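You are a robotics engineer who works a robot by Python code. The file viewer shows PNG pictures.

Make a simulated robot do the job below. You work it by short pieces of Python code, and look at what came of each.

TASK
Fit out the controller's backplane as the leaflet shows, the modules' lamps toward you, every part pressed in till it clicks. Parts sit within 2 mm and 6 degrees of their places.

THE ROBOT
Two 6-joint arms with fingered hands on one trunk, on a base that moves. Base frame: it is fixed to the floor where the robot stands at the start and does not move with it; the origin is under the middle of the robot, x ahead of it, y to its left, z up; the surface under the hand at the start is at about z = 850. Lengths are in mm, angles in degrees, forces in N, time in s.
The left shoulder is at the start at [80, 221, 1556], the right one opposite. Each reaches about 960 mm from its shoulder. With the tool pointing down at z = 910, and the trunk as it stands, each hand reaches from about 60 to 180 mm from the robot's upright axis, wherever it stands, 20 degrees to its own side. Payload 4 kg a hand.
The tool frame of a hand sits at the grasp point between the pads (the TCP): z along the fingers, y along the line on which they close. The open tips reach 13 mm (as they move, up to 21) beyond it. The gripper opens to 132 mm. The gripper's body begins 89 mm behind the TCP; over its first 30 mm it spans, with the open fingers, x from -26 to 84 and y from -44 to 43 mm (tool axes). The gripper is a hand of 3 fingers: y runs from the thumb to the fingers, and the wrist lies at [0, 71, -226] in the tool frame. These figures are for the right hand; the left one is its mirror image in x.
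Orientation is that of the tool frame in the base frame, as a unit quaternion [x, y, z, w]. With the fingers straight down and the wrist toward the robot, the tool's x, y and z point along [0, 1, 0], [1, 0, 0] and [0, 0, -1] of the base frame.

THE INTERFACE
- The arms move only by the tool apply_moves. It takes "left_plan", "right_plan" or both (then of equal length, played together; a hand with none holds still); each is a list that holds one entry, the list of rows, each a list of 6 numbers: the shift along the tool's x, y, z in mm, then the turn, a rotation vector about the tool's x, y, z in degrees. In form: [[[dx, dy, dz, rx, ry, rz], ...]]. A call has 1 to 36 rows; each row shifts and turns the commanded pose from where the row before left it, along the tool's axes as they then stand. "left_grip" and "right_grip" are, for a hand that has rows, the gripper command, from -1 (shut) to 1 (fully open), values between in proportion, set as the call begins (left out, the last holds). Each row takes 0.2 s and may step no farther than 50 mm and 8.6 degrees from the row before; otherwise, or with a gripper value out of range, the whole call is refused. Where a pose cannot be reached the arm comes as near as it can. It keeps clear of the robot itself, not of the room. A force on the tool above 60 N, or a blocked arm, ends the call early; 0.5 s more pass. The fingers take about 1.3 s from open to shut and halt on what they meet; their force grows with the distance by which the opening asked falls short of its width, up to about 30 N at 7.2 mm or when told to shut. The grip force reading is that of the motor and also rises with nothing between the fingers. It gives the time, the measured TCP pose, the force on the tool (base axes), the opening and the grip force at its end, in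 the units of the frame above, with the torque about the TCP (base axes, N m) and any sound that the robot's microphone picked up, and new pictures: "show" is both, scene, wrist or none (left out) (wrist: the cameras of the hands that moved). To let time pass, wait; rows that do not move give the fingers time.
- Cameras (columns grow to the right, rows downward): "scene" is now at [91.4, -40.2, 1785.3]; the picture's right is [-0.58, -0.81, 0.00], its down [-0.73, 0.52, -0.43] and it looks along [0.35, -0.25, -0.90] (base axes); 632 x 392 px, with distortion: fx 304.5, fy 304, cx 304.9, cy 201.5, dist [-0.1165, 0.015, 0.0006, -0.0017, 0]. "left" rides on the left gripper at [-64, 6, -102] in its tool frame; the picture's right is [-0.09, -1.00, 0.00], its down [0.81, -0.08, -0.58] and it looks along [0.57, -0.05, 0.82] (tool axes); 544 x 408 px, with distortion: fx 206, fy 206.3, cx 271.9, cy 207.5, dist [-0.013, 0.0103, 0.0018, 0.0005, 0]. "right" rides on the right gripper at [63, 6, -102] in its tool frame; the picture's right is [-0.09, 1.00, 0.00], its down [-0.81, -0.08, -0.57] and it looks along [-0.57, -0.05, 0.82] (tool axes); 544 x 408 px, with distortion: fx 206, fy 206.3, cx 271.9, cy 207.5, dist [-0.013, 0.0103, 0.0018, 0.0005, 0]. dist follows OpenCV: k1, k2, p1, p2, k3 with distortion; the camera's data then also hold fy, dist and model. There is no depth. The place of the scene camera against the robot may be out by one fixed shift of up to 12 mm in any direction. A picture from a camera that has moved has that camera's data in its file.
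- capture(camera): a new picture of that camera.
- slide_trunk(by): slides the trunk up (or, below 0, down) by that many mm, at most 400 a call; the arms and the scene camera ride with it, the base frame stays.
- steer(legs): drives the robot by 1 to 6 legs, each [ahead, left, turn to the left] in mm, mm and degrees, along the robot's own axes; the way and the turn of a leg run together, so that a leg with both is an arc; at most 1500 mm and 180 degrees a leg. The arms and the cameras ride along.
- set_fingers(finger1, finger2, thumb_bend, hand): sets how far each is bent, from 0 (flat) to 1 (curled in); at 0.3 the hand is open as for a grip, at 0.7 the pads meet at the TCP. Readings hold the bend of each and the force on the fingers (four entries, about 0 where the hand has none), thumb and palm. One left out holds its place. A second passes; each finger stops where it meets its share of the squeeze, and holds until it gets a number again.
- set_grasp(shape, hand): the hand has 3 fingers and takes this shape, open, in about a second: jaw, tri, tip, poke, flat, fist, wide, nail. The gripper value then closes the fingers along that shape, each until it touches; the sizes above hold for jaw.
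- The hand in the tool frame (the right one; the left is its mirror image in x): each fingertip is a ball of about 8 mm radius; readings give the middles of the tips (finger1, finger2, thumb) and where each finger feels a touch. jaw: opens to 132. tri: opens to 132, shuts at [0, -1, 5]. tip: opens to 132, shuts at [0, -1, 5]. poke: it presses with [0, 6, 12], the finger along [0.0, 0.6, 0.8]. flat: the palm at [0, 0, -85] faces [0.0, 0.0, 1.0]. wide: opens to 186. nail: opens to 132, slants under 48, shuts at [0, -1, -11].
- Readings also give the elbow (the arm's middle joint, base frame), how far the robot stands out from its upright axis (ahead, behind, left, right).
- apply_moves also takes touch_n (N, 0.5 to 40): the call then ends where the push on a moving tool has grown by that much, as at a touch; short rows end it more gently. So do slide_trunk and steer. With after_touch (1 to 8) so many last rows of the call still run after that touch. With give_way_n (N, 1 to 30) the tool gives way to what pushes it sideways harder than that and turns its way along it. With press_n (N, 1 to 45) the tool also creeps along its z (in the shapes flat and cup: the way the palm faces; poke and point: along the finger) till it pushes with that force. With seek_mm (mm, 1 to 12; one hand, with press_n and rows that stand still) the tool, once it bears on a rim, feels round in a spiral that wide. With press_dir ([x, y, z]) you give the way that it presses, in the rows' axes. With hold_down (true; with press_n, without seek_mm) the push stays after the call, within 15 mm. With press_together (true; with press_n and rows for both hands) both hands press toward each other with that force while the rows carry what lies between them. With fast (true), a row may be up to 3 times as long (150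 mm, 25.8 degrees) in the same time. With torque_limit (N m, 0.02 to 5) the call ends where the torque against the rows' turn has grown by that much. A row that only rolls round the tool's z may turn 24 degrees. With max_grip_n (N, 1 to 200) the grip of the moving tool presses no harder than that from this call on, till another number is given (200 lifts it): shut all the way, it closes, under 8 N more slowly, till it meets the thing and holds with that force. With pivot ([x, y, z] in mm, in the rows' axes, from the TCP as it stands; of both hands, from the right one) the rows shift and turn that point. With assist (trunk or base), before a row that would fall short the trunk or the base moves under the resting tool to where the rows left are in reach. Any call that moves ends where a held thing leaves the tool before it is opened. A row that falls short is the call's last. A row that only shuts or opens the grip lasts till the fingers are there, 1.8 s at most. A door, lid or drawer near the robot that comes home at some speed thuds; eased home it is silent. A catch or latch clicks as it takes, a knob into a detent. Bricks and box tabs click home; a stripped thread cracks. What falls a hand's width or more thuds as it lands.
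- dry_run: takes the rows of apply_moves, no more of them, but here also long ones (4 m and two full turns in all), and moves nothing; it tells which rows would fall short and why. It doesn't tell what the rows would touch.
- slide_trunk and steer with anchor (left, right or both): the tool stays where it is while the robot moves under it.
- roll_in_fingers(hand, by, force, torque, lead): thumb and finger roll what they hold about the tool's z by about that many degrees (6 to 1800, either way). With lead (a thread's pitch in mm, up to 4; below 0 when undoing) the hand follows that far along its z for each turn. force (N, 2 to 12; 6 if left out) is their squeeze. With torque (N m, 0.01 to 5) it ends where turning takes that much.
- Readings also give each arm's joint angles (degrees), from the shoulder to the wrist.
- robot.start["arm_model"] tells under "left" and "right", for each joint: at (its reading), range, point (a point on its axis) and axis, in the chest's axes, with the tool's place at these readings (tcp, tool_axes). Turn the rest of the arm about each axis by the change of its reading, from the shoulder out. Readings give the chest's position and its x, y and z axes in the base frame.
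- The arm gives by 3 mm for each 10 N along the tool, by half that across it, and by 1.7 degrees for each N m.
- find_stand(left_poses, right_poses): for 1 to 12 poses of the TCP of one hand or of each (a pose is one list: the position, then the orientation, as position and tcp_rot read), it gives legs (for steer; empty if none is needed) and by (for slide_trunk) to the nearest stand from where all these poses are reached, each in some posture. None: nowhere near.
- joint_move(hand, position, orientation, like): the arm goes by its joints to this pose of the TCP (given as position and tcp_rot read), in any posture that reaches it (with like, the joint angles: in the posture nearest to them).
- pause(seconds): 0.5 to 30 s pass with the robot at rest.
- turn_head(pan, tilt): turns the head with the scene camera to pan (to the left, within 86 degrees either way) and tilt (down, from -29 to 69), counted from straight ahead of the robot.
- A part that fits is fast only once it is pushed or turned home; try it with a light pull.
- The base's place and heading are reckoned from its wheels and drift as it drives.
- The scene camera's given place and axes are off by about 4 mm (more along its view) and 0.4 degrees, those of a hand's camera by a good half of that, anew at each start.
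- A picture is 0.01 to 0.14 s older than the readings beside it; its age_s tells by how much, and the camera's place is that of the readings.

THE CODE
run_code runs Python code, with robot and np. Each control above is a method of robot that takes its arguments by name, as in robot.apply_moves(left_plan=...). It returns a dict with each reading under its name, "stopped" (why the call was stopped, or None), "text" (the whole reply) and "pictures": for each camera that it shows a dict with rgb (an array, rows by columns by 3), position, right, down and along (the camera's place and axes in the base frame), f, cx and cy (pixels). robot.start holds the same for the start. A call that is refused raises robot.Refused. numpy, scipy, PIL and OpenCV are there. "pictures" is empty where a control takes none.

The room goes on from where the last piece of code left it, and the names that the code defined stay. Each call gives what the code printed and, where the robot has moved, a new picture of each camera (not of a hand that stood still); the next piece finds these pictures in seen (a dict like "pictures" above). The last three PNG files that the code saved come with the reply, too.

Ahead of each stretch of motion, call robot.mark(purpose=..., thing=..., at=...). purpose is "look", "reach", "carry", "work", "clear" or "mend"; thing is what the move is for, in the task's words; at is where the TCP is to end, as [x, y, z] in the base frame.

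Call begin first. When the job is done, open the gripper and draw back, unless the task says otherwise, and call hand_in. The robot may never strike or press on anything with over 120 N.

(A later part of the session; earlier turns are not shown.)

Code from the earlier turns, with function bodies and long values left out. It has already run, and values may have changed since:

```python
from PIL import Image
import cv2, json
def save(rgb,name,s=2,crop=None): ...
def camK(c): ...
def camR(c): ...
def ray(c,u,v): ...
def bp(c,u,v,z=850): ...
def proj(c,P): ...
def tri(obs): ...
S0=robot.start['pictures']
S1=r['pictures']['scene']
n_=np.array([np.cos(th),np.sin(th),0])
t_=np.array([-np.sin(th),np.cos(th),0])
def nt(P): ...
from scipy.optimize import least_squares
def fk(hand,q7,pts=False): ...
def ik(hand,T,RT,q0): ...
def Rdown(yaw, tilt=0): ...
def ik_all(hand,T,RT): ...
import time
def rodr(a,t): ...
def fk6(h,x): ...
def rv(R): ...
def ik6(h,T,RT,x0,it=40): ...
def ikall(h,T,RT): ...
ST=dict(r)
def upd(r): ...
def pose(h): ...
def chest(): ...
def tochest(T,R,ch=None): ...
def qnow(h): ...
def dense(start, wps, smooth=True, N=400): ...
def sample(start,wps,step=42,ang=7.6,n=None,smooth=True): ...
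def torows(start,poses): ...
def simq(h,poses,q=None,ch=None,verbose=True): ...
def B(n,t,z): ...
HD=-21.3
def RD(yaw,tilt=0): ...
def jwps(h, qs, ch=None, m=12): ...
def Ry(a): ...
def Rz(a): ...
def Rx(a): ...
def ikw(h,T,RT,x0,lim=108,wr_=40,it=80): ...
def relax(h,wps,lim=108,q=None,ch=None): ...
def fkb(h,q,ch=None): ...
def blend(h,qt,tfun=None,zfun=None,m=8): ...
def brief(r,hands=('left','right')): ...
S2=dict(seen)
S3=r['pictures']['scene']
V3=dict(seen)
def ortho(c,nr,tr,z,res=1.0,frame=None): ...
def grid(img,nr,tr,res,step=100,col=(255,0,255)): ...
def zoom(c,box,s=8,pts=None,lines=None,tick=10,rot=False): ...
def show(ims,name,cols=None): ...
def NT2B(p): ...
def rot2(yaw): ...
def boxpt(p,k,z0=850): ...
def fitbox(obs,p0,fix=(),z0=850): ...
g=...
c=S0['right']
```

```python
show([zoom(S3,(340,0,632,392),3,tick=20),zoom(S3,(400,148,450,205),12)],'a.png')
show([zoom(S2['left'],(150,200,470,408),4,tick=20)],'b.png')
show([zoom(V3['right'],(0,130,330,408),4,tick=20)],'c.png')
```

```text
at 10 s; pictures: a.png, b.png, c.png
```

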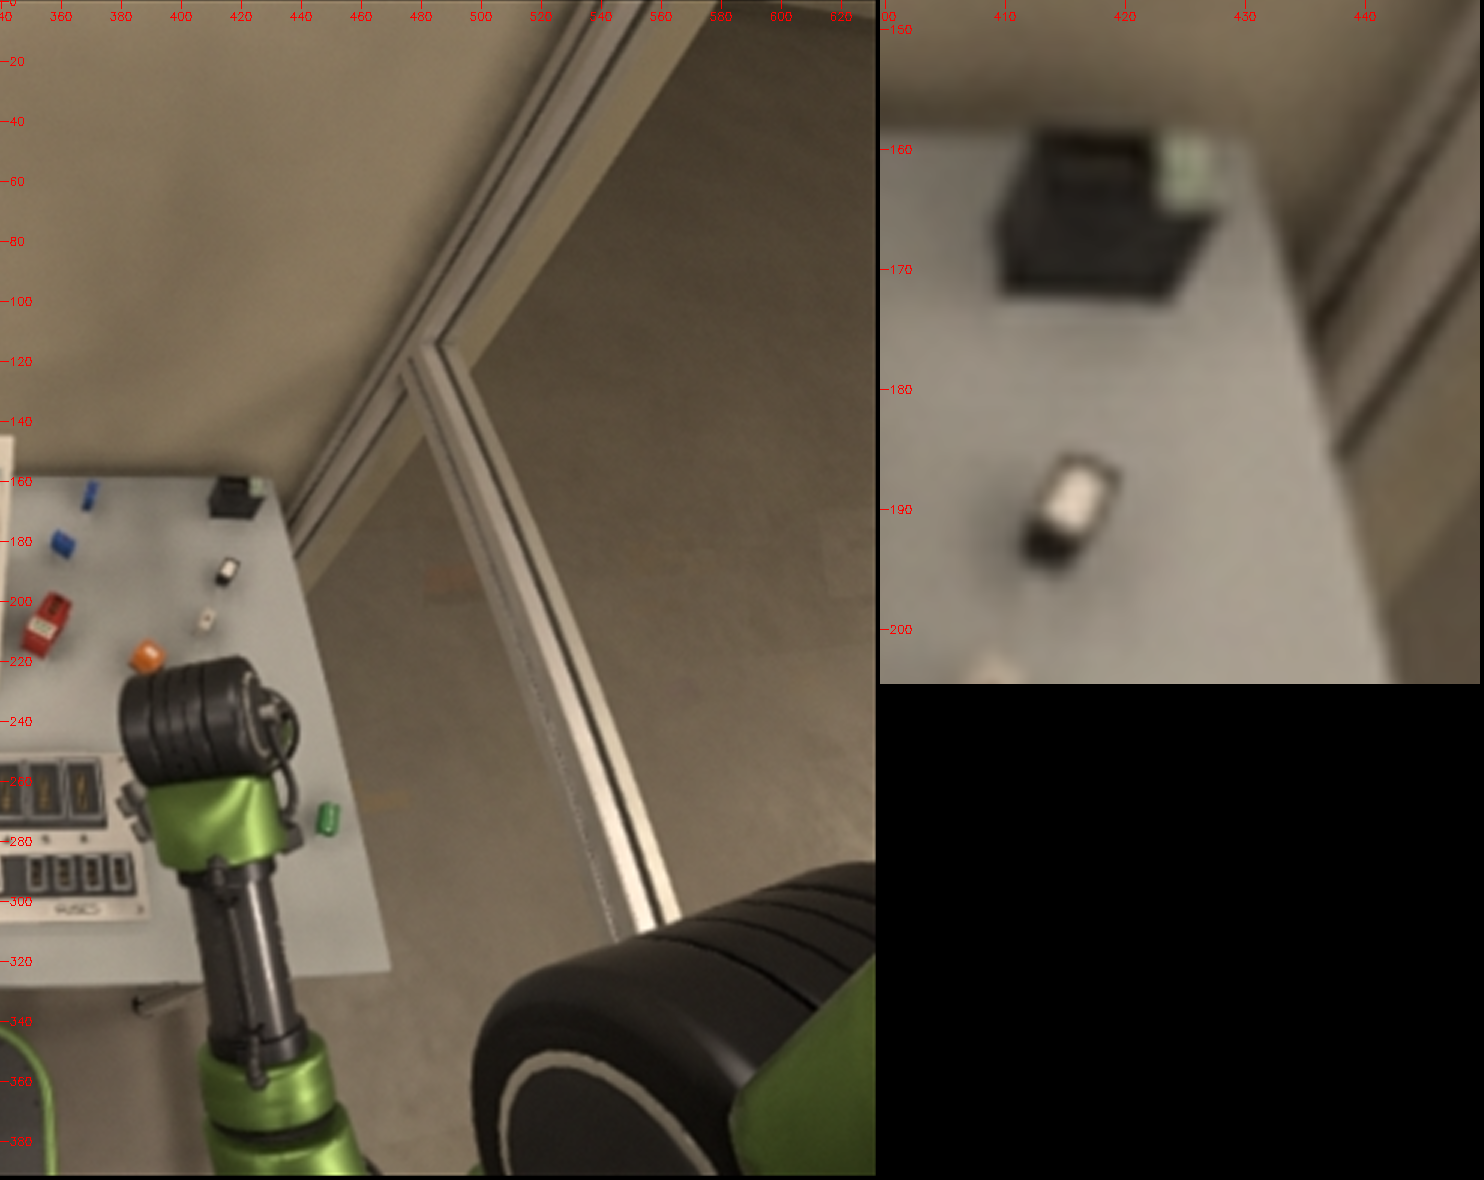

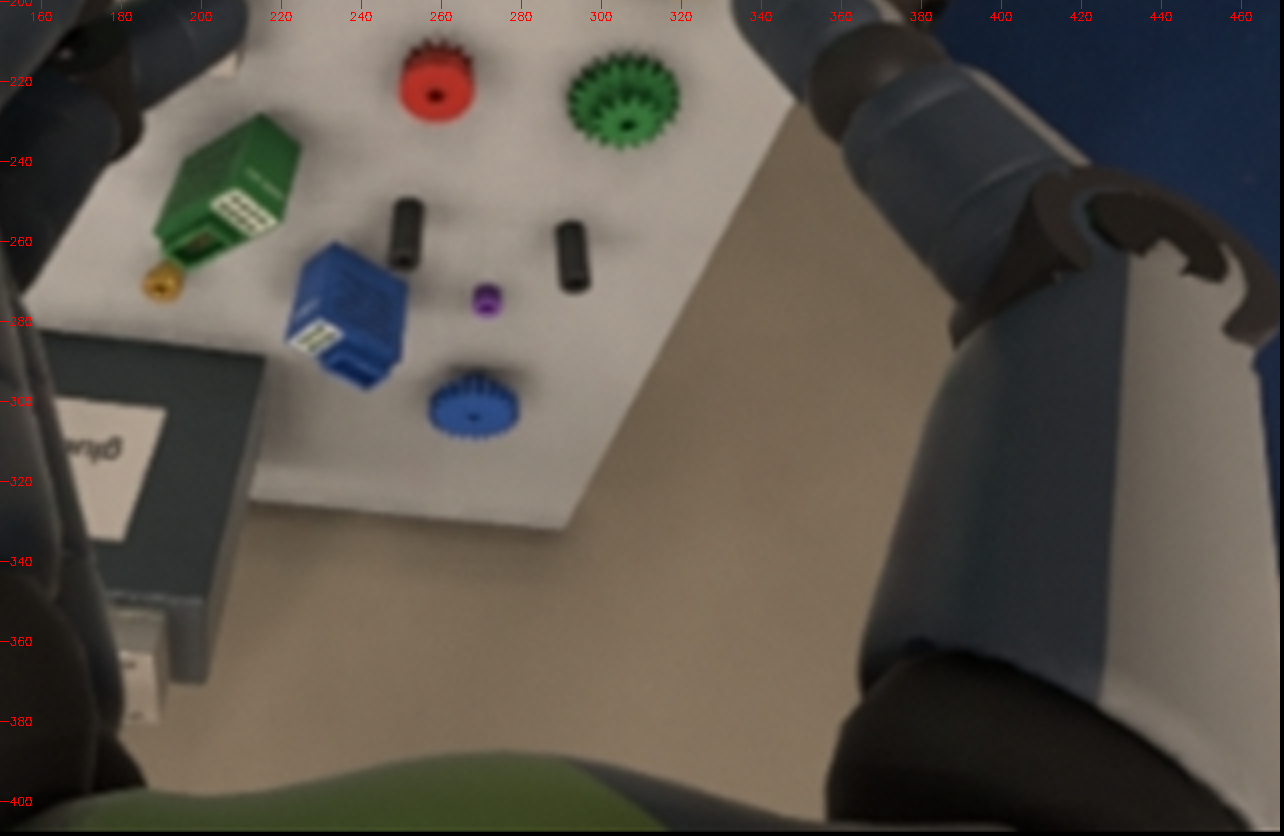

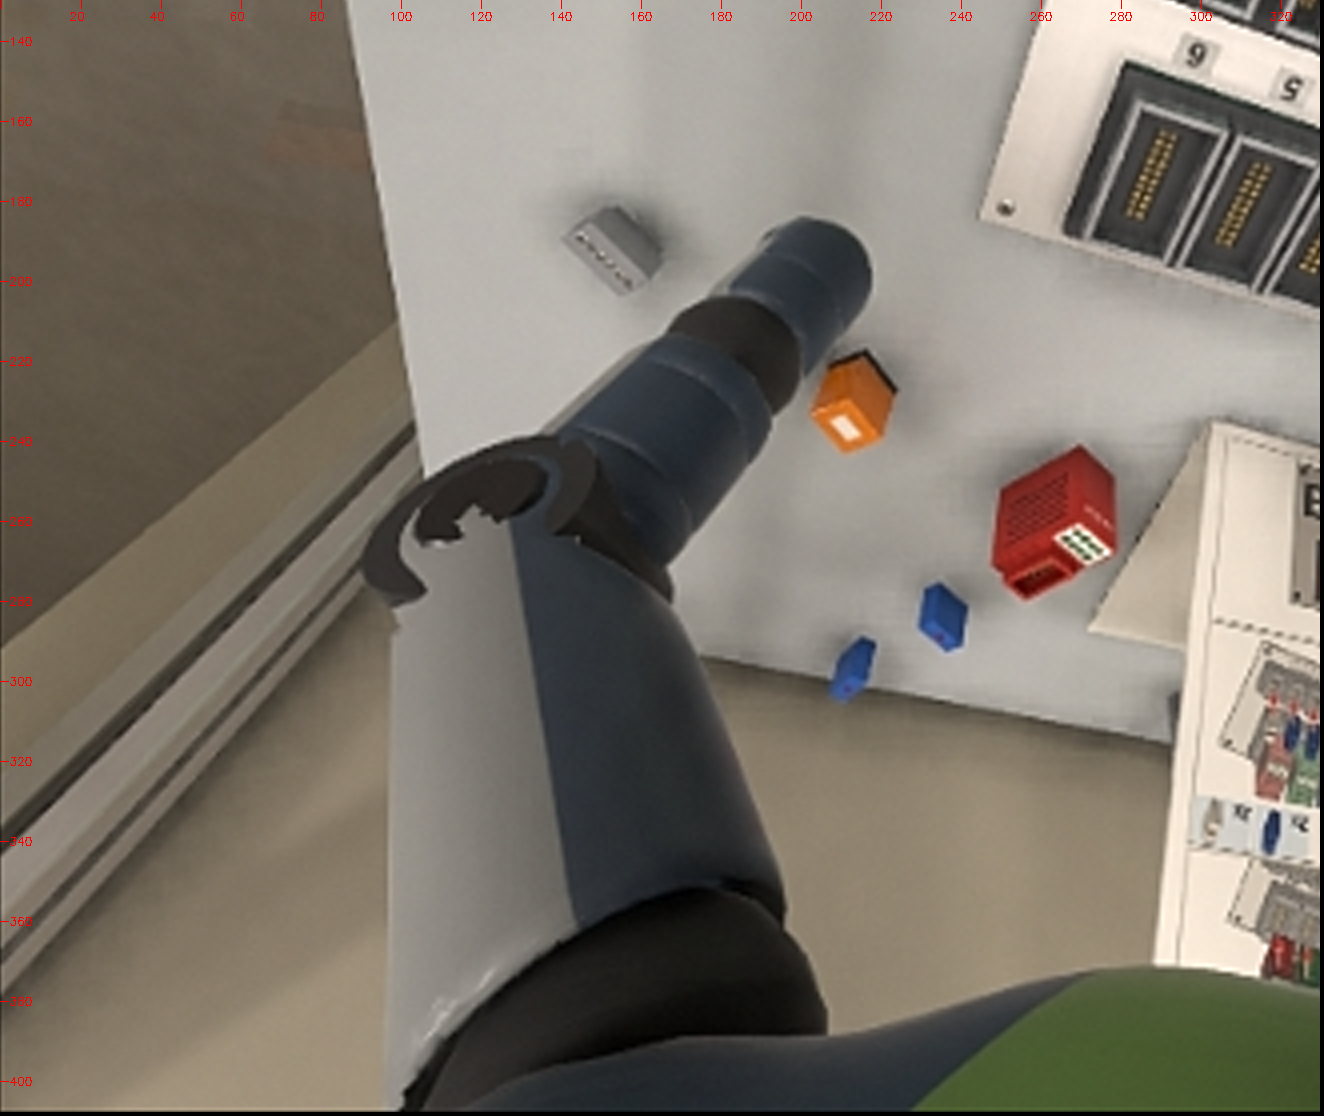

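```python
def plan_int(obs):
    A=np.zeros((2,2));b=np.zeros(2)
    for c,u,v in obs:
        d=ray(c,u,v)[:2];d/=np.linalg.norm(d);M=np.eye(2)-np.outer(d,d);A+=M;b+=M@np.array(c['position'])[:2]
        print('  az',np.degrees(np.arctan2(d[1],d[0]))-HD,'from',nt(np.array(c['position'])))
    return nt(np.r_[np.linalg.solve(A,b),0])
print('post left edge',plan_int([(S3,530,0),(S3,472,112),(S3,435,170),(V3['right'],0,378),(V3['right'],88,281),(S1,339,0),(S1,336,68)]))
print('post right edge',plan_int([(S3,565,0),(S3,440,186),(V3['right'],0,318),(V3['right'],103,228),(S1,358,0),(S1,353,68)]))
print('board TL',[ (nt(a),b) for a,b in [tri([(S3,199,146),(S1,192,222)])]])
for z in (1130,1150,1170): print(z,nt(bp(S3,199,146,z)),nt(bp(S3,344.3,145,z)))
print('bottom',nt(bp(S3,213.7,231,850)),nt(bp(S3,339,231,850)))
print('rail',[nt(bp(S3,487,114,z)) for z in (900,1000,1100)],[nt(bp(S3,560,308,z)) for z in (900,1000,1100)])
print('leg foot',nt(bp(S3,386,334,0)),nt(bp(S3,117,332,0)))
print('table corners',[nt(bp(S3,*uv)) for uv in [(430,159.3),(469.5,322.5)]])
print('black',[nt(bp(S3,*uv)) for uv in [(409.6,172.7),(424.2,173.2)]],[nt(bp(S3,*uv,902)) for uv in [(428,165.3),(427,158.5),(412,158.5)]])
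```

```text
az -36.37862431632516 from [  76.  -517.4 1790.6]
  az -37.03406649901788 from [  76.  -517.4 1790.6]
  az -36.59358483470062 from [  76.  -517.4 1790.6]
  az -26.62730527065226 from [ 249.7 -777.1 1163.2]
  az -26.348880704243985 from [ 249.7 -777.1 1163.2]
  az -54.43411254459559 from [  90.8  -51.8 1804.3]
  az -54.7663622843113 from [  90.8  -51.8 1804.3]
post left edge [  801.7 -1054.7     0. ]
  az -40.757511903071915 from [  76.  -517.4 1790.6]
  az -39.94985474107854 from [  76.  -517.4 1790.6]
  az -32.70382875438412 from [ 249.7 -777.1 1163.2]
  az -31.897227419318217 from [ 249.7 -777.1 1163.2]
  az -57.60323408879468 from [  90.8  -51.8 1804.3]
  az -58.04017060885339 from [  90.8  -51.8 1804.3]
post right edge [  742.5 -1086.5     0. ]
board TL [(array([ 646.6, -214.2, 1127.6]), [0.8636696917649866, 0.9023895584395569])]
1130 [ 641.2 -216.  1130. ] [ 642.1 -629.6 1130. ]
1150 [ 624.1 -225.1 1150. ] [ 625.  -626.2 1150. ]
1170 [ 607.  -234.2 1170. ] [ 607.8 -622.8 1170. ]
bottom [ 503.2 -207.   850. ] [ 503.4 -633.5  850. ]
rail [array([ 1029.5, -1311.3,   900. ]), array([  922.4, -1222.2,  1000. ]), array([  815.4, -1133. ,  1100. ])] [array([  209.7, -1306.5,   900. ]), array([  194.7, -1217.9,  1000. ]), array([  179.7, -1129.3,  1100. ])]
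leg foot [ 256.5 -969.8    0. ] [244.6 560.5   0. ]
table corners [array([  813. , -1016.9,   850. ]), array([  193.2, -1018.9,   850. ])]
black [array([ 746.6, -920.6,  850. ]), array([ 744.8, -978.4,  850. ])] [array([ 743.9, -975.3,  902. ]), array([ 775.8, -978.3,  902. ]), array([ 774.9, -919.7,  902. ])]
at 10 s; pictures: none, as the robot has not moved
```

```python
def toolcam(c,P,R):
    d=dict(c);d['position']=R.T@(np.array(c['position'])-P)
    for k in('right','down','along'): d[k]=R.T@np.array(c[k])
    return d
def onx(c,u,v,x):
    d=ray(c,u,v);o=np.array(c['position']);return o+d*(x-o[0])/d[0]
tc=toolcam(V3['right'],*pose('right'));print(tc['position'],np.round(tc['right'],4).tolist(),np.round(tc['down'],4).tolist(),np.round(tc['along'],4).tolist())
print(ST['right_fingertips'],ST['right_bend'])
print('72: thumb knuckle',onx(tc,119,254,11),'f1 knuckle',onx(tc,453,209,23),'f1 distal',onx(tc,393,168,20),'f2 distal',onx(tc,381,209,-4))
print('tips px',proj(tc,ST['right_fingertips']))
print('132: thumb knuckle',onx(tc,122,254,11),'f1 knuckle',onx(tc,455,209,23),'f1 distal',onx(tc,430,168,20))
show([zoom(V3['right'],(70,130,520,408),3,pts=proj(tc,ST['right_fingertips']),tick=20),zoom(S0['right'],(70,130,520,408),3,pts=proj(tc,robot.start['right_fingertips']),tick=20)],'a.png',1)
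show([zoom(S0['scene'],(40,165,170,310),6),zoom(S0['scene'],(135,130,300,220),5)],'b.png')
show([zoom(S2['right'],(180,235,380,385),6)],'c.png')
```

```text
[  62.7    5.8 -102.2] [-0.092, 0.9958, 0.0014] [-0.8139, -0.0743, -0.5763] [-0.5738, -0.0541, 0.8171]
[[11.6, 44.1, 5.1], [-12.1, 43.8, 5.0], [-0.2, -45.1, 4.1]] [0.48, 0.48, 0.48]
72: thumb knuckle [ 11.  -55.2 -50.7] f1 knuckle [ 23.   55.3 -53.2] f1 distal [ 20.   55.4 -18.1] f2 distal [ -4.   56.1 -15.8]
tips px [[348.8 166.1]
 [343.8 201.5]
 [198.7 197.2]]
132: thumb knuckle [ 11.  -54.  -50.8] f1 knuckle [ 23.   55.8 -53.3] f1 distal [ 20.   69.5 -20.8]
at 10 s; pictures: a.png, b.png, c.png
```

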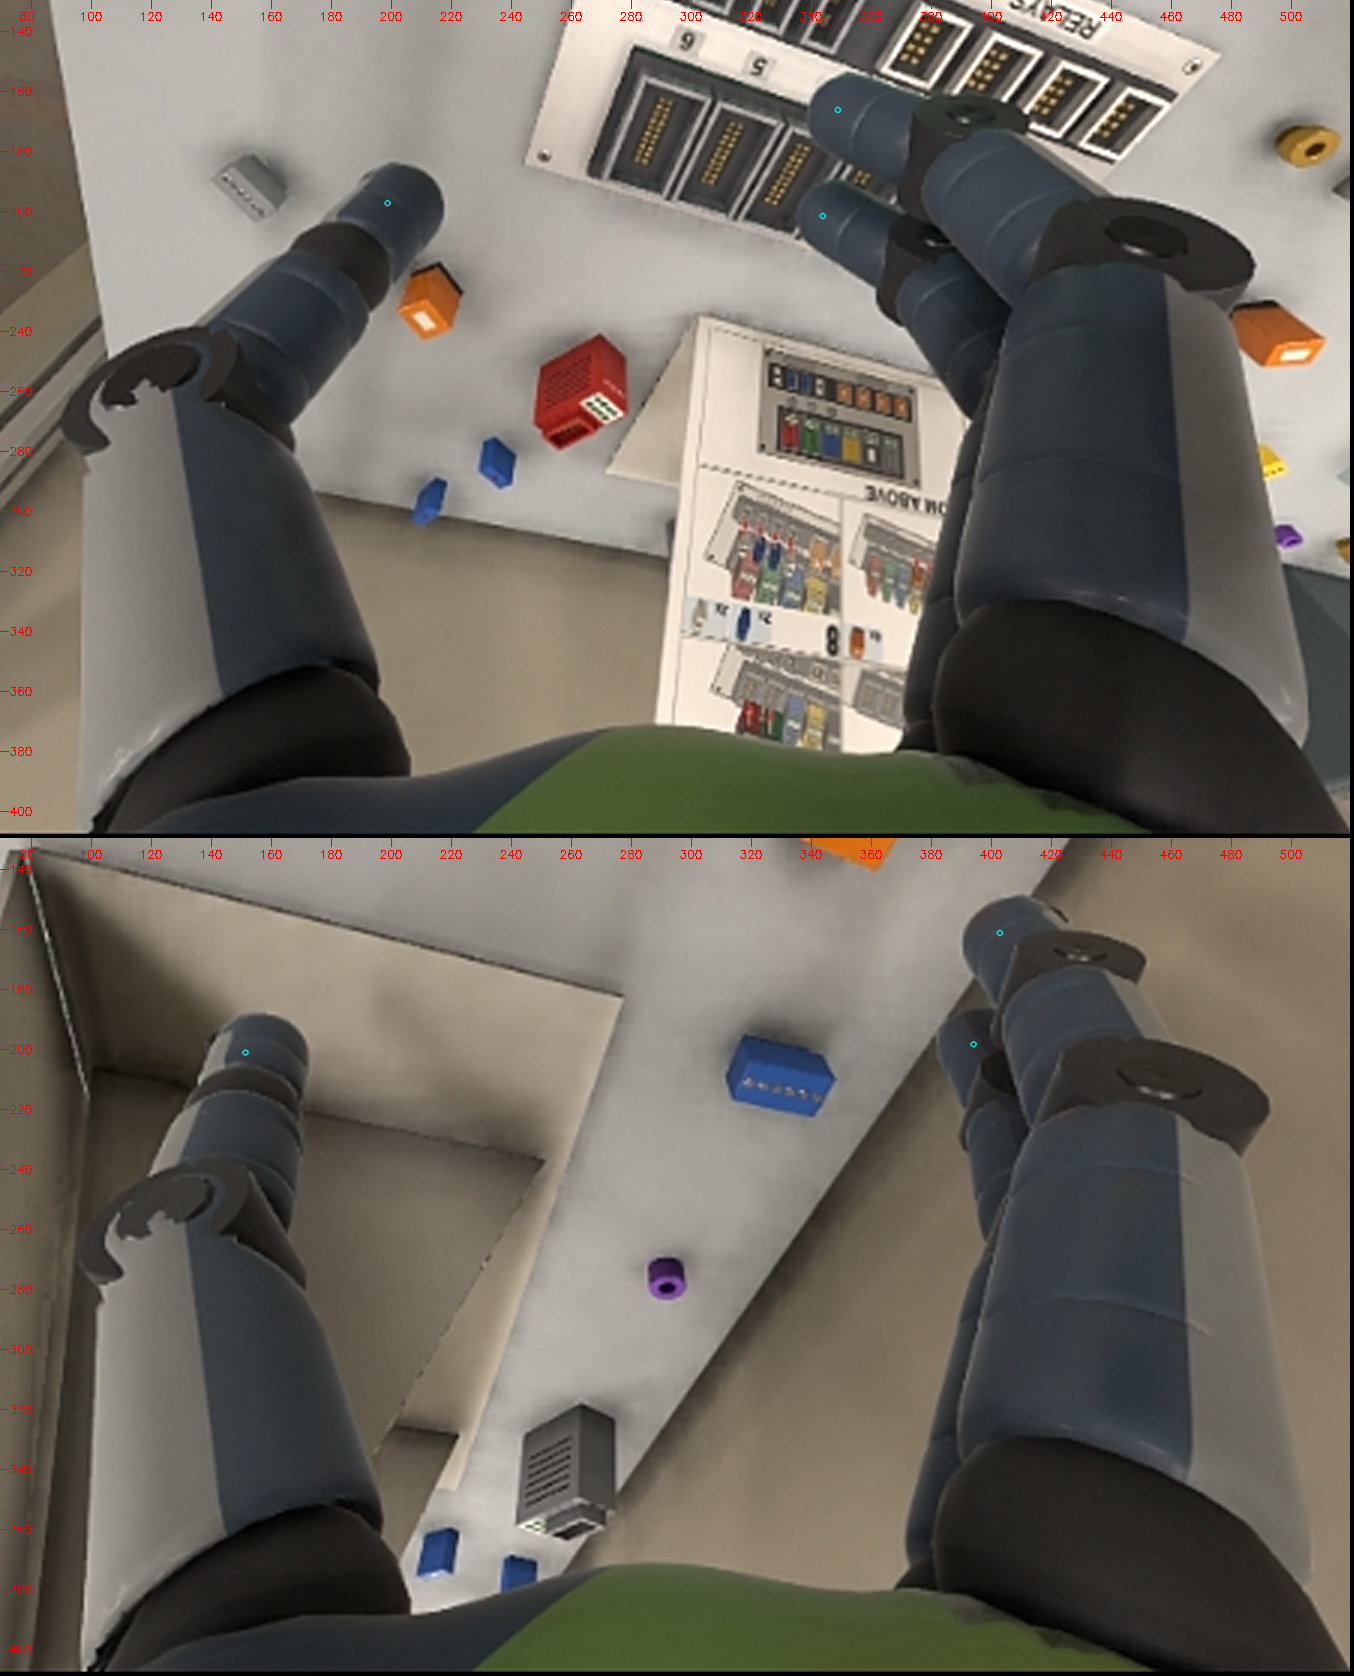

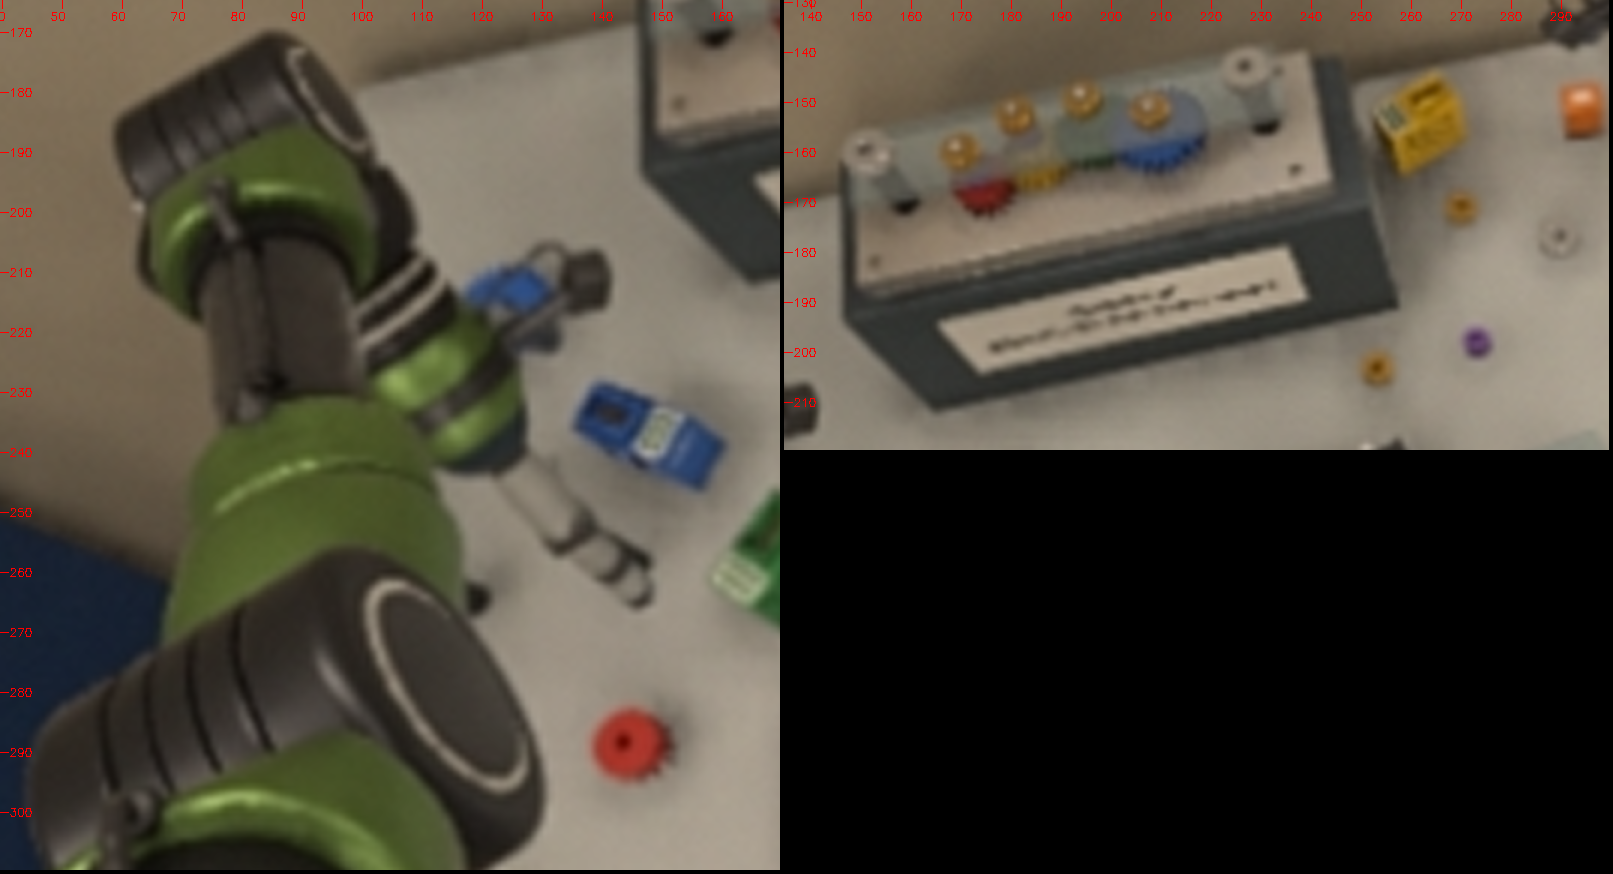

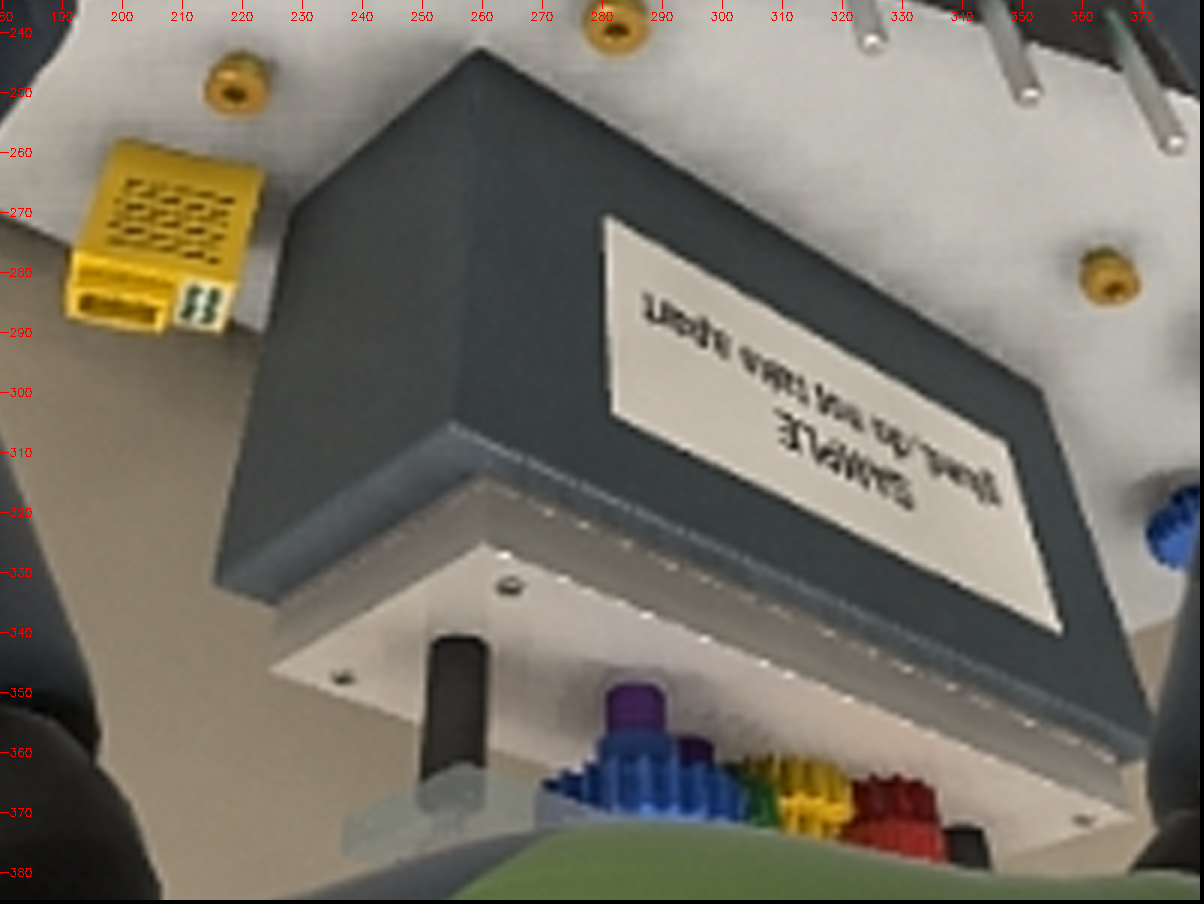

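```python
c=S2['right']
print(nt(bp(c,259.5,242.5)),nt(bp(c,228,269)),nt(bp(c,353.5,300)))
for z in (980,1000,1020): print(z,nt(bp(c,255,305,z)),nt(bp(c,215.5,331,z)))
print(nt(tri([(c,260.5,325.5),(S0['scene'],244.5,166)])[0]))
print('knob',nt(tri([(V3['left'],510,391.5),(S0['scene'],227,143)])[0]))
ym=fitbox([(c,(1,1,0),(199.5,258)),(c,(-1,1,0),(223.7,263)),(c,(1,1,1),(192,276)),(c,(-1,1,1),(219,282)),(c,(-1,-1,1),(216.5,290))],[740,-5,-60,56,-30,52],fix=(3,4,5))
c=V3['right']
show([zoom(c,(240,235,290,285),14),zoom(S3,(340,190,370,225),20)],'a.png')
```

```text
[605.1  42.4 850. ] [721.7  41.  850. ] [604.4 370.  850. ]
980 [615.8  50.6 980. ] [736.2  50.3 980. ]
1000 [ 587.3   30.  1000. ] [ 694.7   29.6 1000. ]
1020 [ 558.9    9.3 1020. ] [ 653.2    9.  1020. ]
[ 611.5   53.5 1016.1]
knob [ 667.6   88.3 1070.3]
fit [733.4   0.8 -67.8  56.  -30.   52. ] res [-0.2 -0.9  0.2 -0.4 -0.1  0.7  0.   0.3  0.   0.3]
at 10 s; pictures: a.png
```

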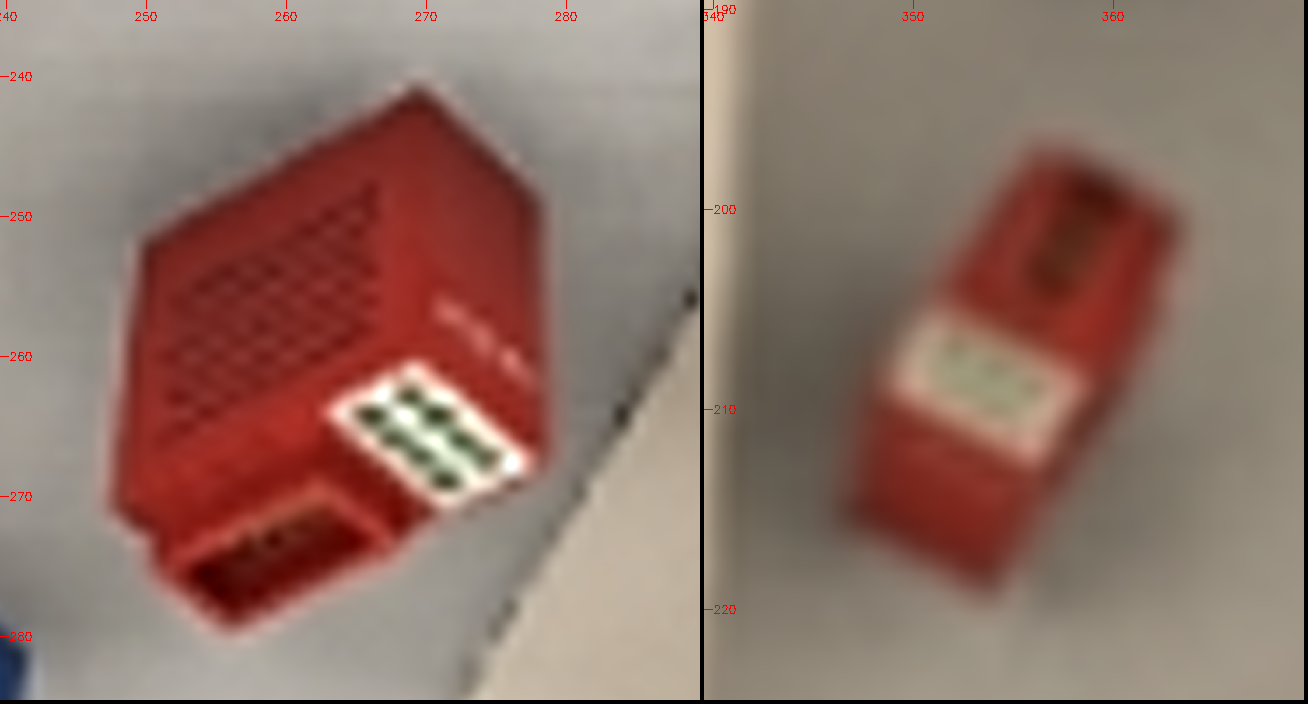

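```python
def B2N(P): P=np.asarray(P,float);return np.stack([P@n_,P@t_,P[...,2]],-1)
def sdbox(p,lo,hi):
    d=np.maximum(np.array(lo)-p,p-np.array(hi));return np.linalg.norm(np.maximum(d,0),axis=-1)+np.minimum(d.max(-1),0)
_poly=np.array([[500,850],[692,850],[690,870],[656,1128],[643,1128]],float)
def sdpoly(q):
    d=np.full(len(q),1e9);ins=np.ones(len(q),bool)
    for i in range(len(_poly)):
        a,b=_poly[i],_poly[(i+1)%len(_poly)];e=b-a;w=q-a
        s=np.clip(w@e/(e@e),0,1);d=np.minimum(d,np.linalg.norm(w-s[:,None]*e,axis=1));ins&=(e[0]*w[:,1]-e[1]*w[:,0])>0
    return np.where(ins,-d,d)
def sdboard(p):
    d2=sdpoly(p[:,[0,2]]);dt=np.maximum(-636-p[:,1],p[:,1]+203)
    return np.hypot(np.maximum(d2,0),np.maximum(dt,0))+np.minimum(np.maximum(d2,dt),0)
OBJ={}
def envd(p,skip=()):
    D={'wall':812-p[:,0],'fence':p[:,1]+1052,'board':sdboard(p),'table':sdbox(p,[193,-1018,820],[813,602,850]),
       'sample':np.minimum(sdbox(p,[603,39,850],[727,370,1012]),sdbox(p,[640,68,1000],[695,345,1078]))}
    for k,(n,t,yaw,L,W,H) in OBJ.items():
        if k in skip: continue
        D[k]=sdbox((p-[n,t,0])@Rz(yaw),[-L/2,-W/2,850],[L/2,W/2,850+H])
    return D
def handsph(h,w):
    a=w/2+8;k=np.interp(w,[0,72,132],[42,55,55]);dj=np.interp(w,[0,72,132],[27,55,69])
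    S=[(0,16,-112,32),(0,-16,-112,32),(0,0,-140,36),(68,6,-106,20),(60,8,-135,16),(42,4,-120,16)]
    for x in (12,-12): S+=[(x,a,5,8.5),(x,(a+dj)/2,-7,9.5),(x,dj,-19,10.5),(x,(dj+k)/2,-36,11),(x,k,-52,13),(x,(k+30)/2,-75,14)]
    S+=[(0,-a,4,9),(0,-(a+dj)/2,-7,10),(0,-dj,-19,11),(0,-(dj+k)/2,-36,12),(0,-k,-52,14),(0,-(k+30)/2,-75,15)]
    S=np.array(S,float)
    if h=='left': S[:,0]*=-1
    return S
def spheres(h,q,ch,w=70):
    p,C=ch;T,R,P,A=fk6(h,q);S=[];names=[]
    for s in (0.3,0.6,0.85): S.append(np.r_[P[1]+(P[2]-P[1])*s,60]);names.append('upper')
    S.append(np.r_[P[2],68]);names.append('elbow')
    for s,rad in ((.2,52),(.35,48),(.48,36),(.58,35),(.68,36),(.78,45),(.88,45)): S.append(np.r_[P[2]+(P[4]-P[2])*s,rad]);names.append('fore')
    for s in (-22,0,22): S.append(np.r_[P[4]+A[4]*s,42]);names.append('wrist')
    for s in (.5,1): S.append(np.r_[P[4]+(P[5]-P[4])*s,40]);names.append('flange')
    H=handsph(h,w)
    for i,hs in enumerate(H): S.append(np.r_[T+R@hs[:3],hs[3]]);names.append('hand' if i<3 else 'cam' if i<6 else 'finger')
    S=np.array(S);return B2N(S[:,:3]@C.T+p),S[:,3],names
def clear(h,q,ch=None,w=70,skip=()):
    c_,rad,names=spheres(h,q,ch or chest(),w);best=(1e9,'')
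    for k,d in envd(c_,skip).items():
        d=d-rad
        if k=='table': d=d+np.array([25 if a=='finger' else 0 for a in names])
        i=d.argmin()
        if d[i]<best[0]: best=(float(d[i]),names[i]+'-'+k)
    return best
def mkch(n,t,hd=0,z=1555.5):
    C=Rz(HD+hd);return (B(n,t,z)+C@np.array([9,-2.5,0]),C)
def TR(yaw,tilt=0,pitch=0):
    # tool y at table heading yaw; tilt>0 leans the hand's top toward tool +x; pitch>0 leans it toward tool +y
    return RD(yaw)@Ry(-tilt)@Rx(pitch)
print(np.round(-TR(0,30)[:,2]@TR(0),2).tolist(),np.round(-TR(0,0,30)[:,2]@TR(0),2).tolist())
def margin(q): return min(158-abs(q[3]),110-abs(q[4]),166-abs(q[5]),q[2]-10,140-q[2])
def solve(h,P,R,ch):
    T,RT=tochest(P,R,ch);W=T+RT@np.array([0,71,-226.])
    sh=np.array([74.5,221 if h=='left' else -221,0.])
    if np.linalg.norm(W-sh)>718: return []
    out=[]
    for q5,q6,q7 in ((-40,-70,-90),(40,-70,90),(-130,60,-80),(130,60,80)):
        q,e=ik6(h,T,RT,[0,20,60,q5,q6,q7],25)
        if e<1 and not any(np.abs(q-s).max()<2 for s in out): out.append(q)
    return out
t0=time.time();res=[]
for h,yaw,tilts,w in (('right',-27,(-50,-40,-30,-20),55),('right',-117,(-15,-10),76),('left',-117,(0,10,15),76),('right',63,(-15,0,10),76),('left',63,(-20,-10),76)):
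    best=[]
    for tilt in tilts:
        for bn in (-20,60,130):
            for bt in ((-660,-560,-400,-250) if h=='right' else (-660,-560)):
                for hd in (0,20,-20):
                    for z in (1587,1480):
                        ch=mkch(bn,bt,hd,z)
                        for q in solve(h,B(747,-511,888),TR(yaw,tilt),ch):
                            if q[4]<0 and margin(q)>0: best.append((clear(h,q,ch,w),tilt,bn,bt,hd,z,q))
    best.sort(key=lambda a:-a[0][0])
    print(h,yaw)
    for b in best[:4]: print('  ',b)
    for b in [b for b in best if b[2]<=-20][:2]: print('  near',b)
print(time.time()-t0)
```

```text
[0.5, -0.0, -0.87] [0.0, 0.5, -0.87]
right -27
   ((-6.056123425291958, 'wrist-wall'), -20, 130, -560, 20, 1587, array([  5.3,  28. ,  37.6,  38.6, -89.1,  25.5]))
   ((-6.829556031268583, 'finger-board'), -30, 130, -660, 20, 1480, array([ -2.6,  21.7,  63.8,  47.7, -94.3,  38.5]))
   ((-6.829840294130323, 'finger-board'), -30, 60, -660, 20, 1480, array([  0.1,  36.9,  38.6,  47. , -89.5,  29.3]))
   ((-6.830945404406832, 'finger-board'), -30, 130, -660, 0, 1480, array([-23.7,  43.6,  26.2,  48.3, -83. ,  27.5]))
right -117
   ((-38.758733435435396, 'wrist-board'), -15, -20, -400, 20, 1480, array([ 16.4,  24. ,  64. ,  32. , -58.7, 105.4]))
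   ((-38.77948522410212, 'wrist-board'), -15, 60, -400, 20, 1480, array([ 15.8,  10.3,  83.7,  30. , -63.5, 109.5]))
   ((-39.129270544706905, 'wrist-board'), -15, 60, -400, 0, 1480, array([ -8.3,  23.2,  65.4,  29.5, -56.7, 110.5]))
   ((-39.37072735435575, 'wrist-board'), -15, 130, -400, -20, 1480, array([-29.7,  25.8,  61.4,  29.2, -54.7, 111.2]))
  near ((-38.758733435435396, 'wrist-board'), -15, -20, -400, 20, 1480, array([ 16.4,  24. ,  64. ,  32. , -58.7, 105.4]))
  near ((-40.86398457378039, 'wrist-board'), -15, -20, -400, 0, 1480, array([ -7.2,  43. ,  31.6,  36.2, -45.4,  99.5]))
left -117
   ((-5.872333185966454, 'wrist-wall'), 15, 130, -660, -20, 1587, array([  6.3,  24.5,  44.6, -43.5, -77.3, -95.7]))
   ((-7.505819431054803, 'fore-board'), 10, 130, -560, -20, 1587, array([ -4.1,  27.5,  40.4, -41.3, -79.2, -84.3]))
   ((-8.139154722340436, 'wrist-wall'), 15, 130, -560, 0, 1480, array([-25.2,  46.6,  24.6, -40.5, -86.1, -89. ]))
   ((-10.093460649488293, 'wrist-wall'), 15, 130, -560, -20, 1587, array([ -4.2,  35.4,  25.4, -41.8, -77.8, -82.8]))
  near ((-30.730550381771764, 'fore-board'), 0, -20, -560, -20, 1480, array([  1.8,  45.2,  28.7, -41.9, -72.2, -86.2]))
  near ((-39.491972265052226, 'fore-board'), 0, -20, -660, -20, 1480, array([ 11.1,  36.9,  43.9, -40.2, -71.6, -98.2]))
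right 63
   ((-12.501809551635233, 'wrist-wall'), 0, 130, -250, 20, 1587, array([ 22.1,  22.9,  48.5, -35.7, -90.9, -59.4]))
   ((-15.497610317162305, 'fore-board'), 0, 60, -400, 20, 1480, array([   6.8,   34.6,   47.9,  -31.1, -108.4,  -53. ]))
   ((-16.500768429143363, 'wrist-wall'), 0, 130, -400, 0, 1480, array([ -17.2,   37.9,   42.2,  -28.9, -108.2,  -48.1]))
   ((-17.7784024192606, 'wrist-wall'), 0, 130, -400, 20, 1587, array([  5. ,  27.2,  41.4, -28.8, -97.2, -44.3]))
  near ((-23.694270146428703, 'fore-board'), 10, -20, -250, 20, 1480, array([ 20. ,  44.7,  29. , -39.4, -87.6, -52.7]))
left 63
   ((-44.211833267754514, 'wrist-wall'), -10, 130, -560, 0, 1480, array([-11.8,  46.7,  25.2,  35.9, -92.9,  73.5]))
   ((-44.60110756353299, 'wrist-wall'), -10, 60, -560, -20, 1480, array([ 12.2,  43.2,  32. ,  34.6, -97.7,  72.3]))
   ((-45.8448843941577, 'wrist-wall'), -10, 130, -660, 0, 1480, array([  -2.4,   41.1,   35.8,   32.7, -102.1,   68.8]))
   ((-46.24712364404786, 'wrist-wall'), -10, 130, -560, -20, 1480, array([  11.1,   25.4,   62.7,   36.6, -107.7,   80.8]))
7.941766023635864
at 10 s; pictures: none, as the robot has not moved
```

```python
c=S0['right']
def ont(c,u,v,t):
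    d=B2N(ray(c,u,v));o=B2N(np.array(c['position']));return o+d*(t-o[1])/d[1]
im=zoom(c,(180,170,300,380),7)
show([im],'a.png')
for z in (850,854,858):
    print(z,'rib1 foot',nt(bp(c,250.5,237.3,z)),'rib1 front',nt(bp(c,100,207,z)),'rib2 foot',nt(bp(c,222,328.5,z)),'plate',nt(bp(c,277.3,182.3,z)),nt(bp(c,221,346.5,z)))
a=nt(bp(c,250.5,237.3,854));b=nt(bp(c,222,328.5,854))
print([ont(c,u,v,a[1]) for u,v in [(232,270),(215,299),(197,331)]])
print([ont(c,u,v,b[1]) for u,v in [(213,348),(204,366)]])
print([ont(c,u,v,-206) for u,v in [(73,135),(34,250),(0,358),(78,140),(22,400)]])
```

```text
850 rib1 foot [ 680.4 -288.4  850. ] rib1 front [ 501.2 -289.8  850. ] rib2 foot [ 679.2 -543.6  850. ] plate [ 690.6 -202.4  850. ] [ 688.6 -626.8  850. ]
854 rib1 foot [ 679.9 -284.6  854. ] rib1 front [ 504.3 -285.9  854. ] rib2 foot [ 678.7 -534.6  854. ] plate [ 689.9 -200.4  854. ] [ 687.9 -616.1  854. ]
858 rib1 foot [ 679.4 -280.8  858. ] rib1 front [ 507.5 -282.1  858. ] rib2 foot [ 678.2 -525.6  858. ] plate [ 689.2 -198.3  858. ] [ 687.3 -605.3  858. ]
[array([ 664.9, -284.6,  907.5]), array([ 654.8, -284.6,  941.3]), array([ 647.1, -284.6,  969.3])]
[array([ 669.4, -534.6,  888.3]), array([ 660.8, -534.6,  915.7])]
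[array([ 493.9, -206. ,  851.7]), array([ 566.2, -206. ,  975.9]), array([ 591.8, -206. , 1017. ]), array([ 502.9, -206. ,  858.7]), array([ 606.4, -206. , 1026.6])]
at 10 s; pictures: a.png
```

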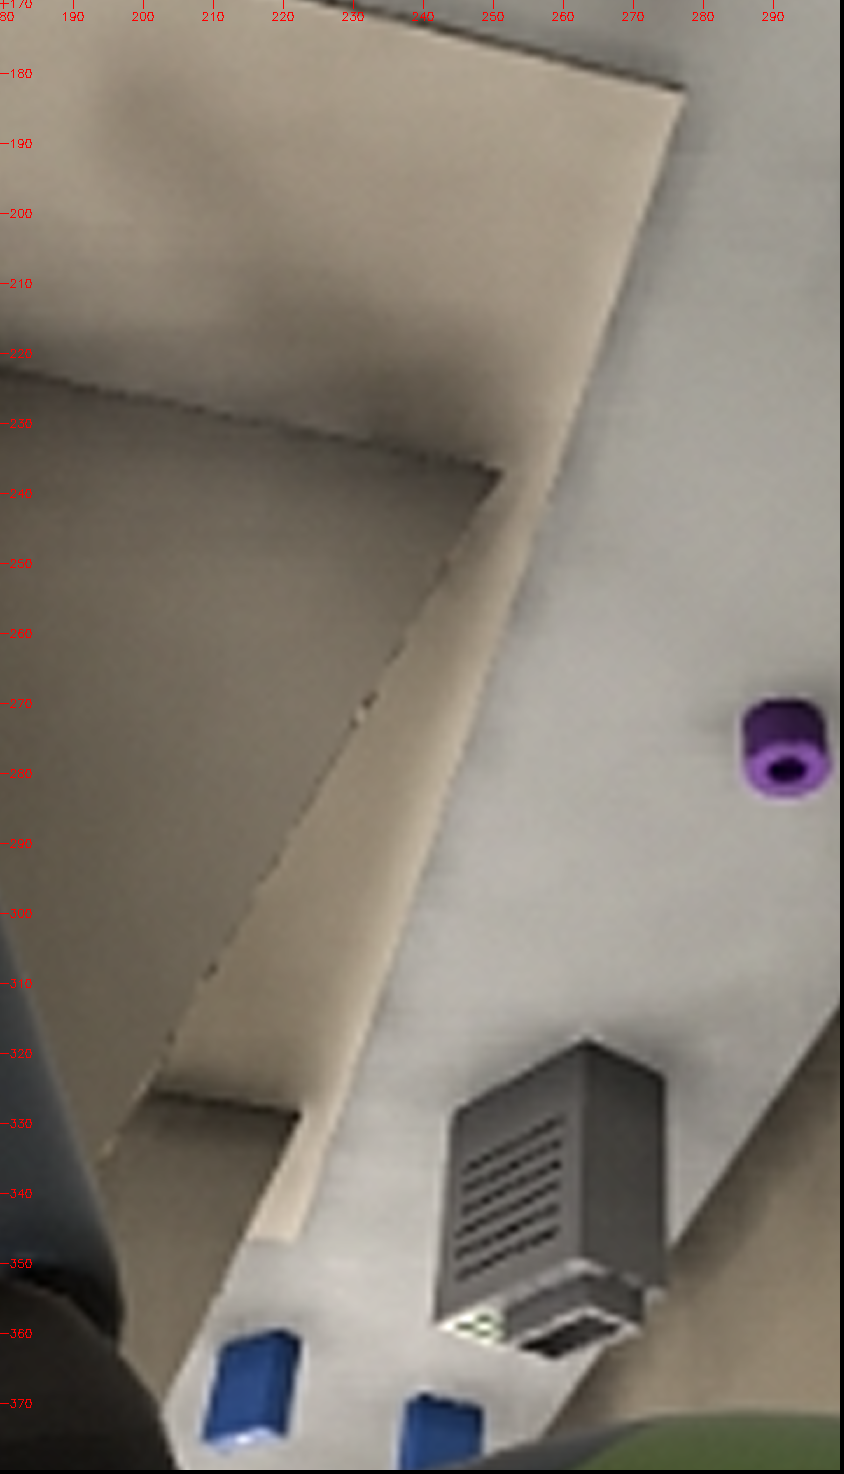

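```python
def sdpoly(q,poly):
    d=np.full(len(q),1e9);ins=np.ones(len(q),bool)
    for i in range(len(poly)):
        a,b=poly[i],poly[(i+1)%len(poly)];e=b-a;w=q-a
        s=np.clip(w@e/(e@e),0,1);d=np.minimum(d,np.linalg.norm(w-s[:,None]*e,axis=1));ins&=(e[0]*w[:,1]-e[1]*w[:,0])>0
    return np.where(ins,-d,d)
_slab=np.array([[495,850],[507,850],[663,1113],[650,1122]],float);_rib=np.array([[503,850],[682,850],[624,1058]],float)
def ext(d2,t,lo,hi):
    dt=np.maximum(lo-t,t-hi);return np.hypot(np.maximum(d2,0),np.maximum(dt,0))+np.minimum(np.maximum(d2,dt),0)
def sdboard(p):
    q=p[:,[0,2]];a=ext(sdpoly(q,_slab),p[:,1],-635,-202);r_=sdpoly(q,_rib)
    return np.minimum.reduce([a,ext(r_,p[:,1],-553,-538),ext(r_,p[:,1],-292,-282),sdbox(p,[500,-632,850],[691,-202,854])])
from scipy.optimize import minimize
def optgrasp(h,Pn,yaw,x0,bounds,q0,w,skip=(),pre=None):
    # x: tilt,pitch,bn,bt,hd,z
    st={'q':np.array(q0,float)}
    def ev(x):
        ch=mkch(*x[2:]);T,RT=tochest(B(*Pn),TR(yaw,x[0],x[1]),ch);q,e=ik6(h,T,RT,st['q'],30)
        if e<1: st['q']=q
        cl=clear(h,q,ch,w,skip);return cl,q,e
    lo,hi=np.array(bounds,float).T;rng=np.random.default_rng(0)
    def f(x):
        cl,q,e=ev(x);return -cl[0]+3*e+2*max(0,8-margin(q))
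    x=np.array(x0,float);fx=f(x);sg=0.25
    for i in range(500):
        y=np.clip(x+rng.normal(size=6)*(hi-lo)*sg*(rng.random(6)<.6),lo,hi);fy=f(y)
        if fy<fx: x,fx=y,fy
        sg=max(.02,sg*.994)
    print(h,yaw,'x',x,ev(x));return x
for bnmax in (-20,60,140):
    print('bn<=',bnmax)
    optgrasp('right',(742,-520,886),-27,[-40,0,bnmax,-640,10,1450],[(-70,0),(-15,15),(-100,bnmax),(-660,-300),(-25,35),(1250,1587)],[0,35,40,45,-90,30],55)
    optgrasp('left',(747,-511,892),-117,[10,0,bnmax,-600,-10,1550],[(-20,25),(-15,15),(-100,bnmax),(-660,-300),(-35,25),(1250,1587)],[0,35,40,-45,-80,-90],74)
    optgrasp('right',(747,-511,892),63,[0,0,bnmax,-300,10,1550],[(-20,25),(-15,15),(-100,bnmax),(-660,0),(-35,25),(1250,1587)],[20,35,40,-35,-90,-60],74)
```

```text
bn<= -20
right -27 x [ -34.8    2.4  -28.1 -660.    34.4 1408.5] ((12.654518758363768, 'finger-board'), array([  22.3,   39. ,   44.7,   50. , -101.1,   27.6]), 0.0012579088996500687)
left -117 x [   0.6  -14.9  -21.4 -512.1  -35.  1542.1] ((11.425572717214209, 'hand-wall'), array([ 21.2,  51.8,   6.1, -30. , -56.4, -86.9]), 0.013515891603864997)
right 63 x [   6.3    1.   -20.4 -351.7   25.  1488.5] ((2.6469269438071024, 'wrist-wall'), array([ 17.1,  55.6,   6.1, -36. , -85.2, -42. ]), 0.029622144873353424)
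bn<= 60
right -27 x [ -33.5    2.    52.5 -642.8   11.3 1443.2] ((13.504553268127584, 'finger-board'), array([ -6. ,  43.1,  31.8,  49.6, -91.6,  24.8]), 0.002912169371320775)
left -117 x [   2.5  -12.9    3.5 -640.7  -25.  1552. ] ((9.543896166213472, 'hand-wall'), array([ 19.6,  53. ,   1.1, -34.3, -51.3, -91. ]), 0.0018612899424076139)
right 63 x [   6.6   -2.    59.5 -118.5   25.  1587. ] ((13.399848198249401, 'wrist-wall'), array([ 41.9,  46.2,   6.2, -44.6, -62.6, -52.8]), 0.0005500085171944928)
bn<= 140
right -27 x [ -32.6    1.4  123.5 -660.    -5.1 1448.5] ((14.095253826323784, 'finger-board'), array([-27. ,  47.1,  23.7,  50.1, -85.2,  25.1]), 0.002174969051100701)
left -117 x [  10.     1.8   95.9 -595.7  -16.8 1587. ] ((9.206483536105225, 'wrist-wall'), array([ -3.5,  45.5,   6.2, -48. , -65.6, -74.3]), 0.008325991963156082)
right 63 x [   3.5  -12.   100.6  -32.2   25.  1587. ] ((20.243739757193595, 'fore-board'), array([ 56.3,  41.5,  18.1, -33.1, -58.6, -76.1]), 0.010642673805475844)
at 10 s; pictures: none, as the robot has not moved
```

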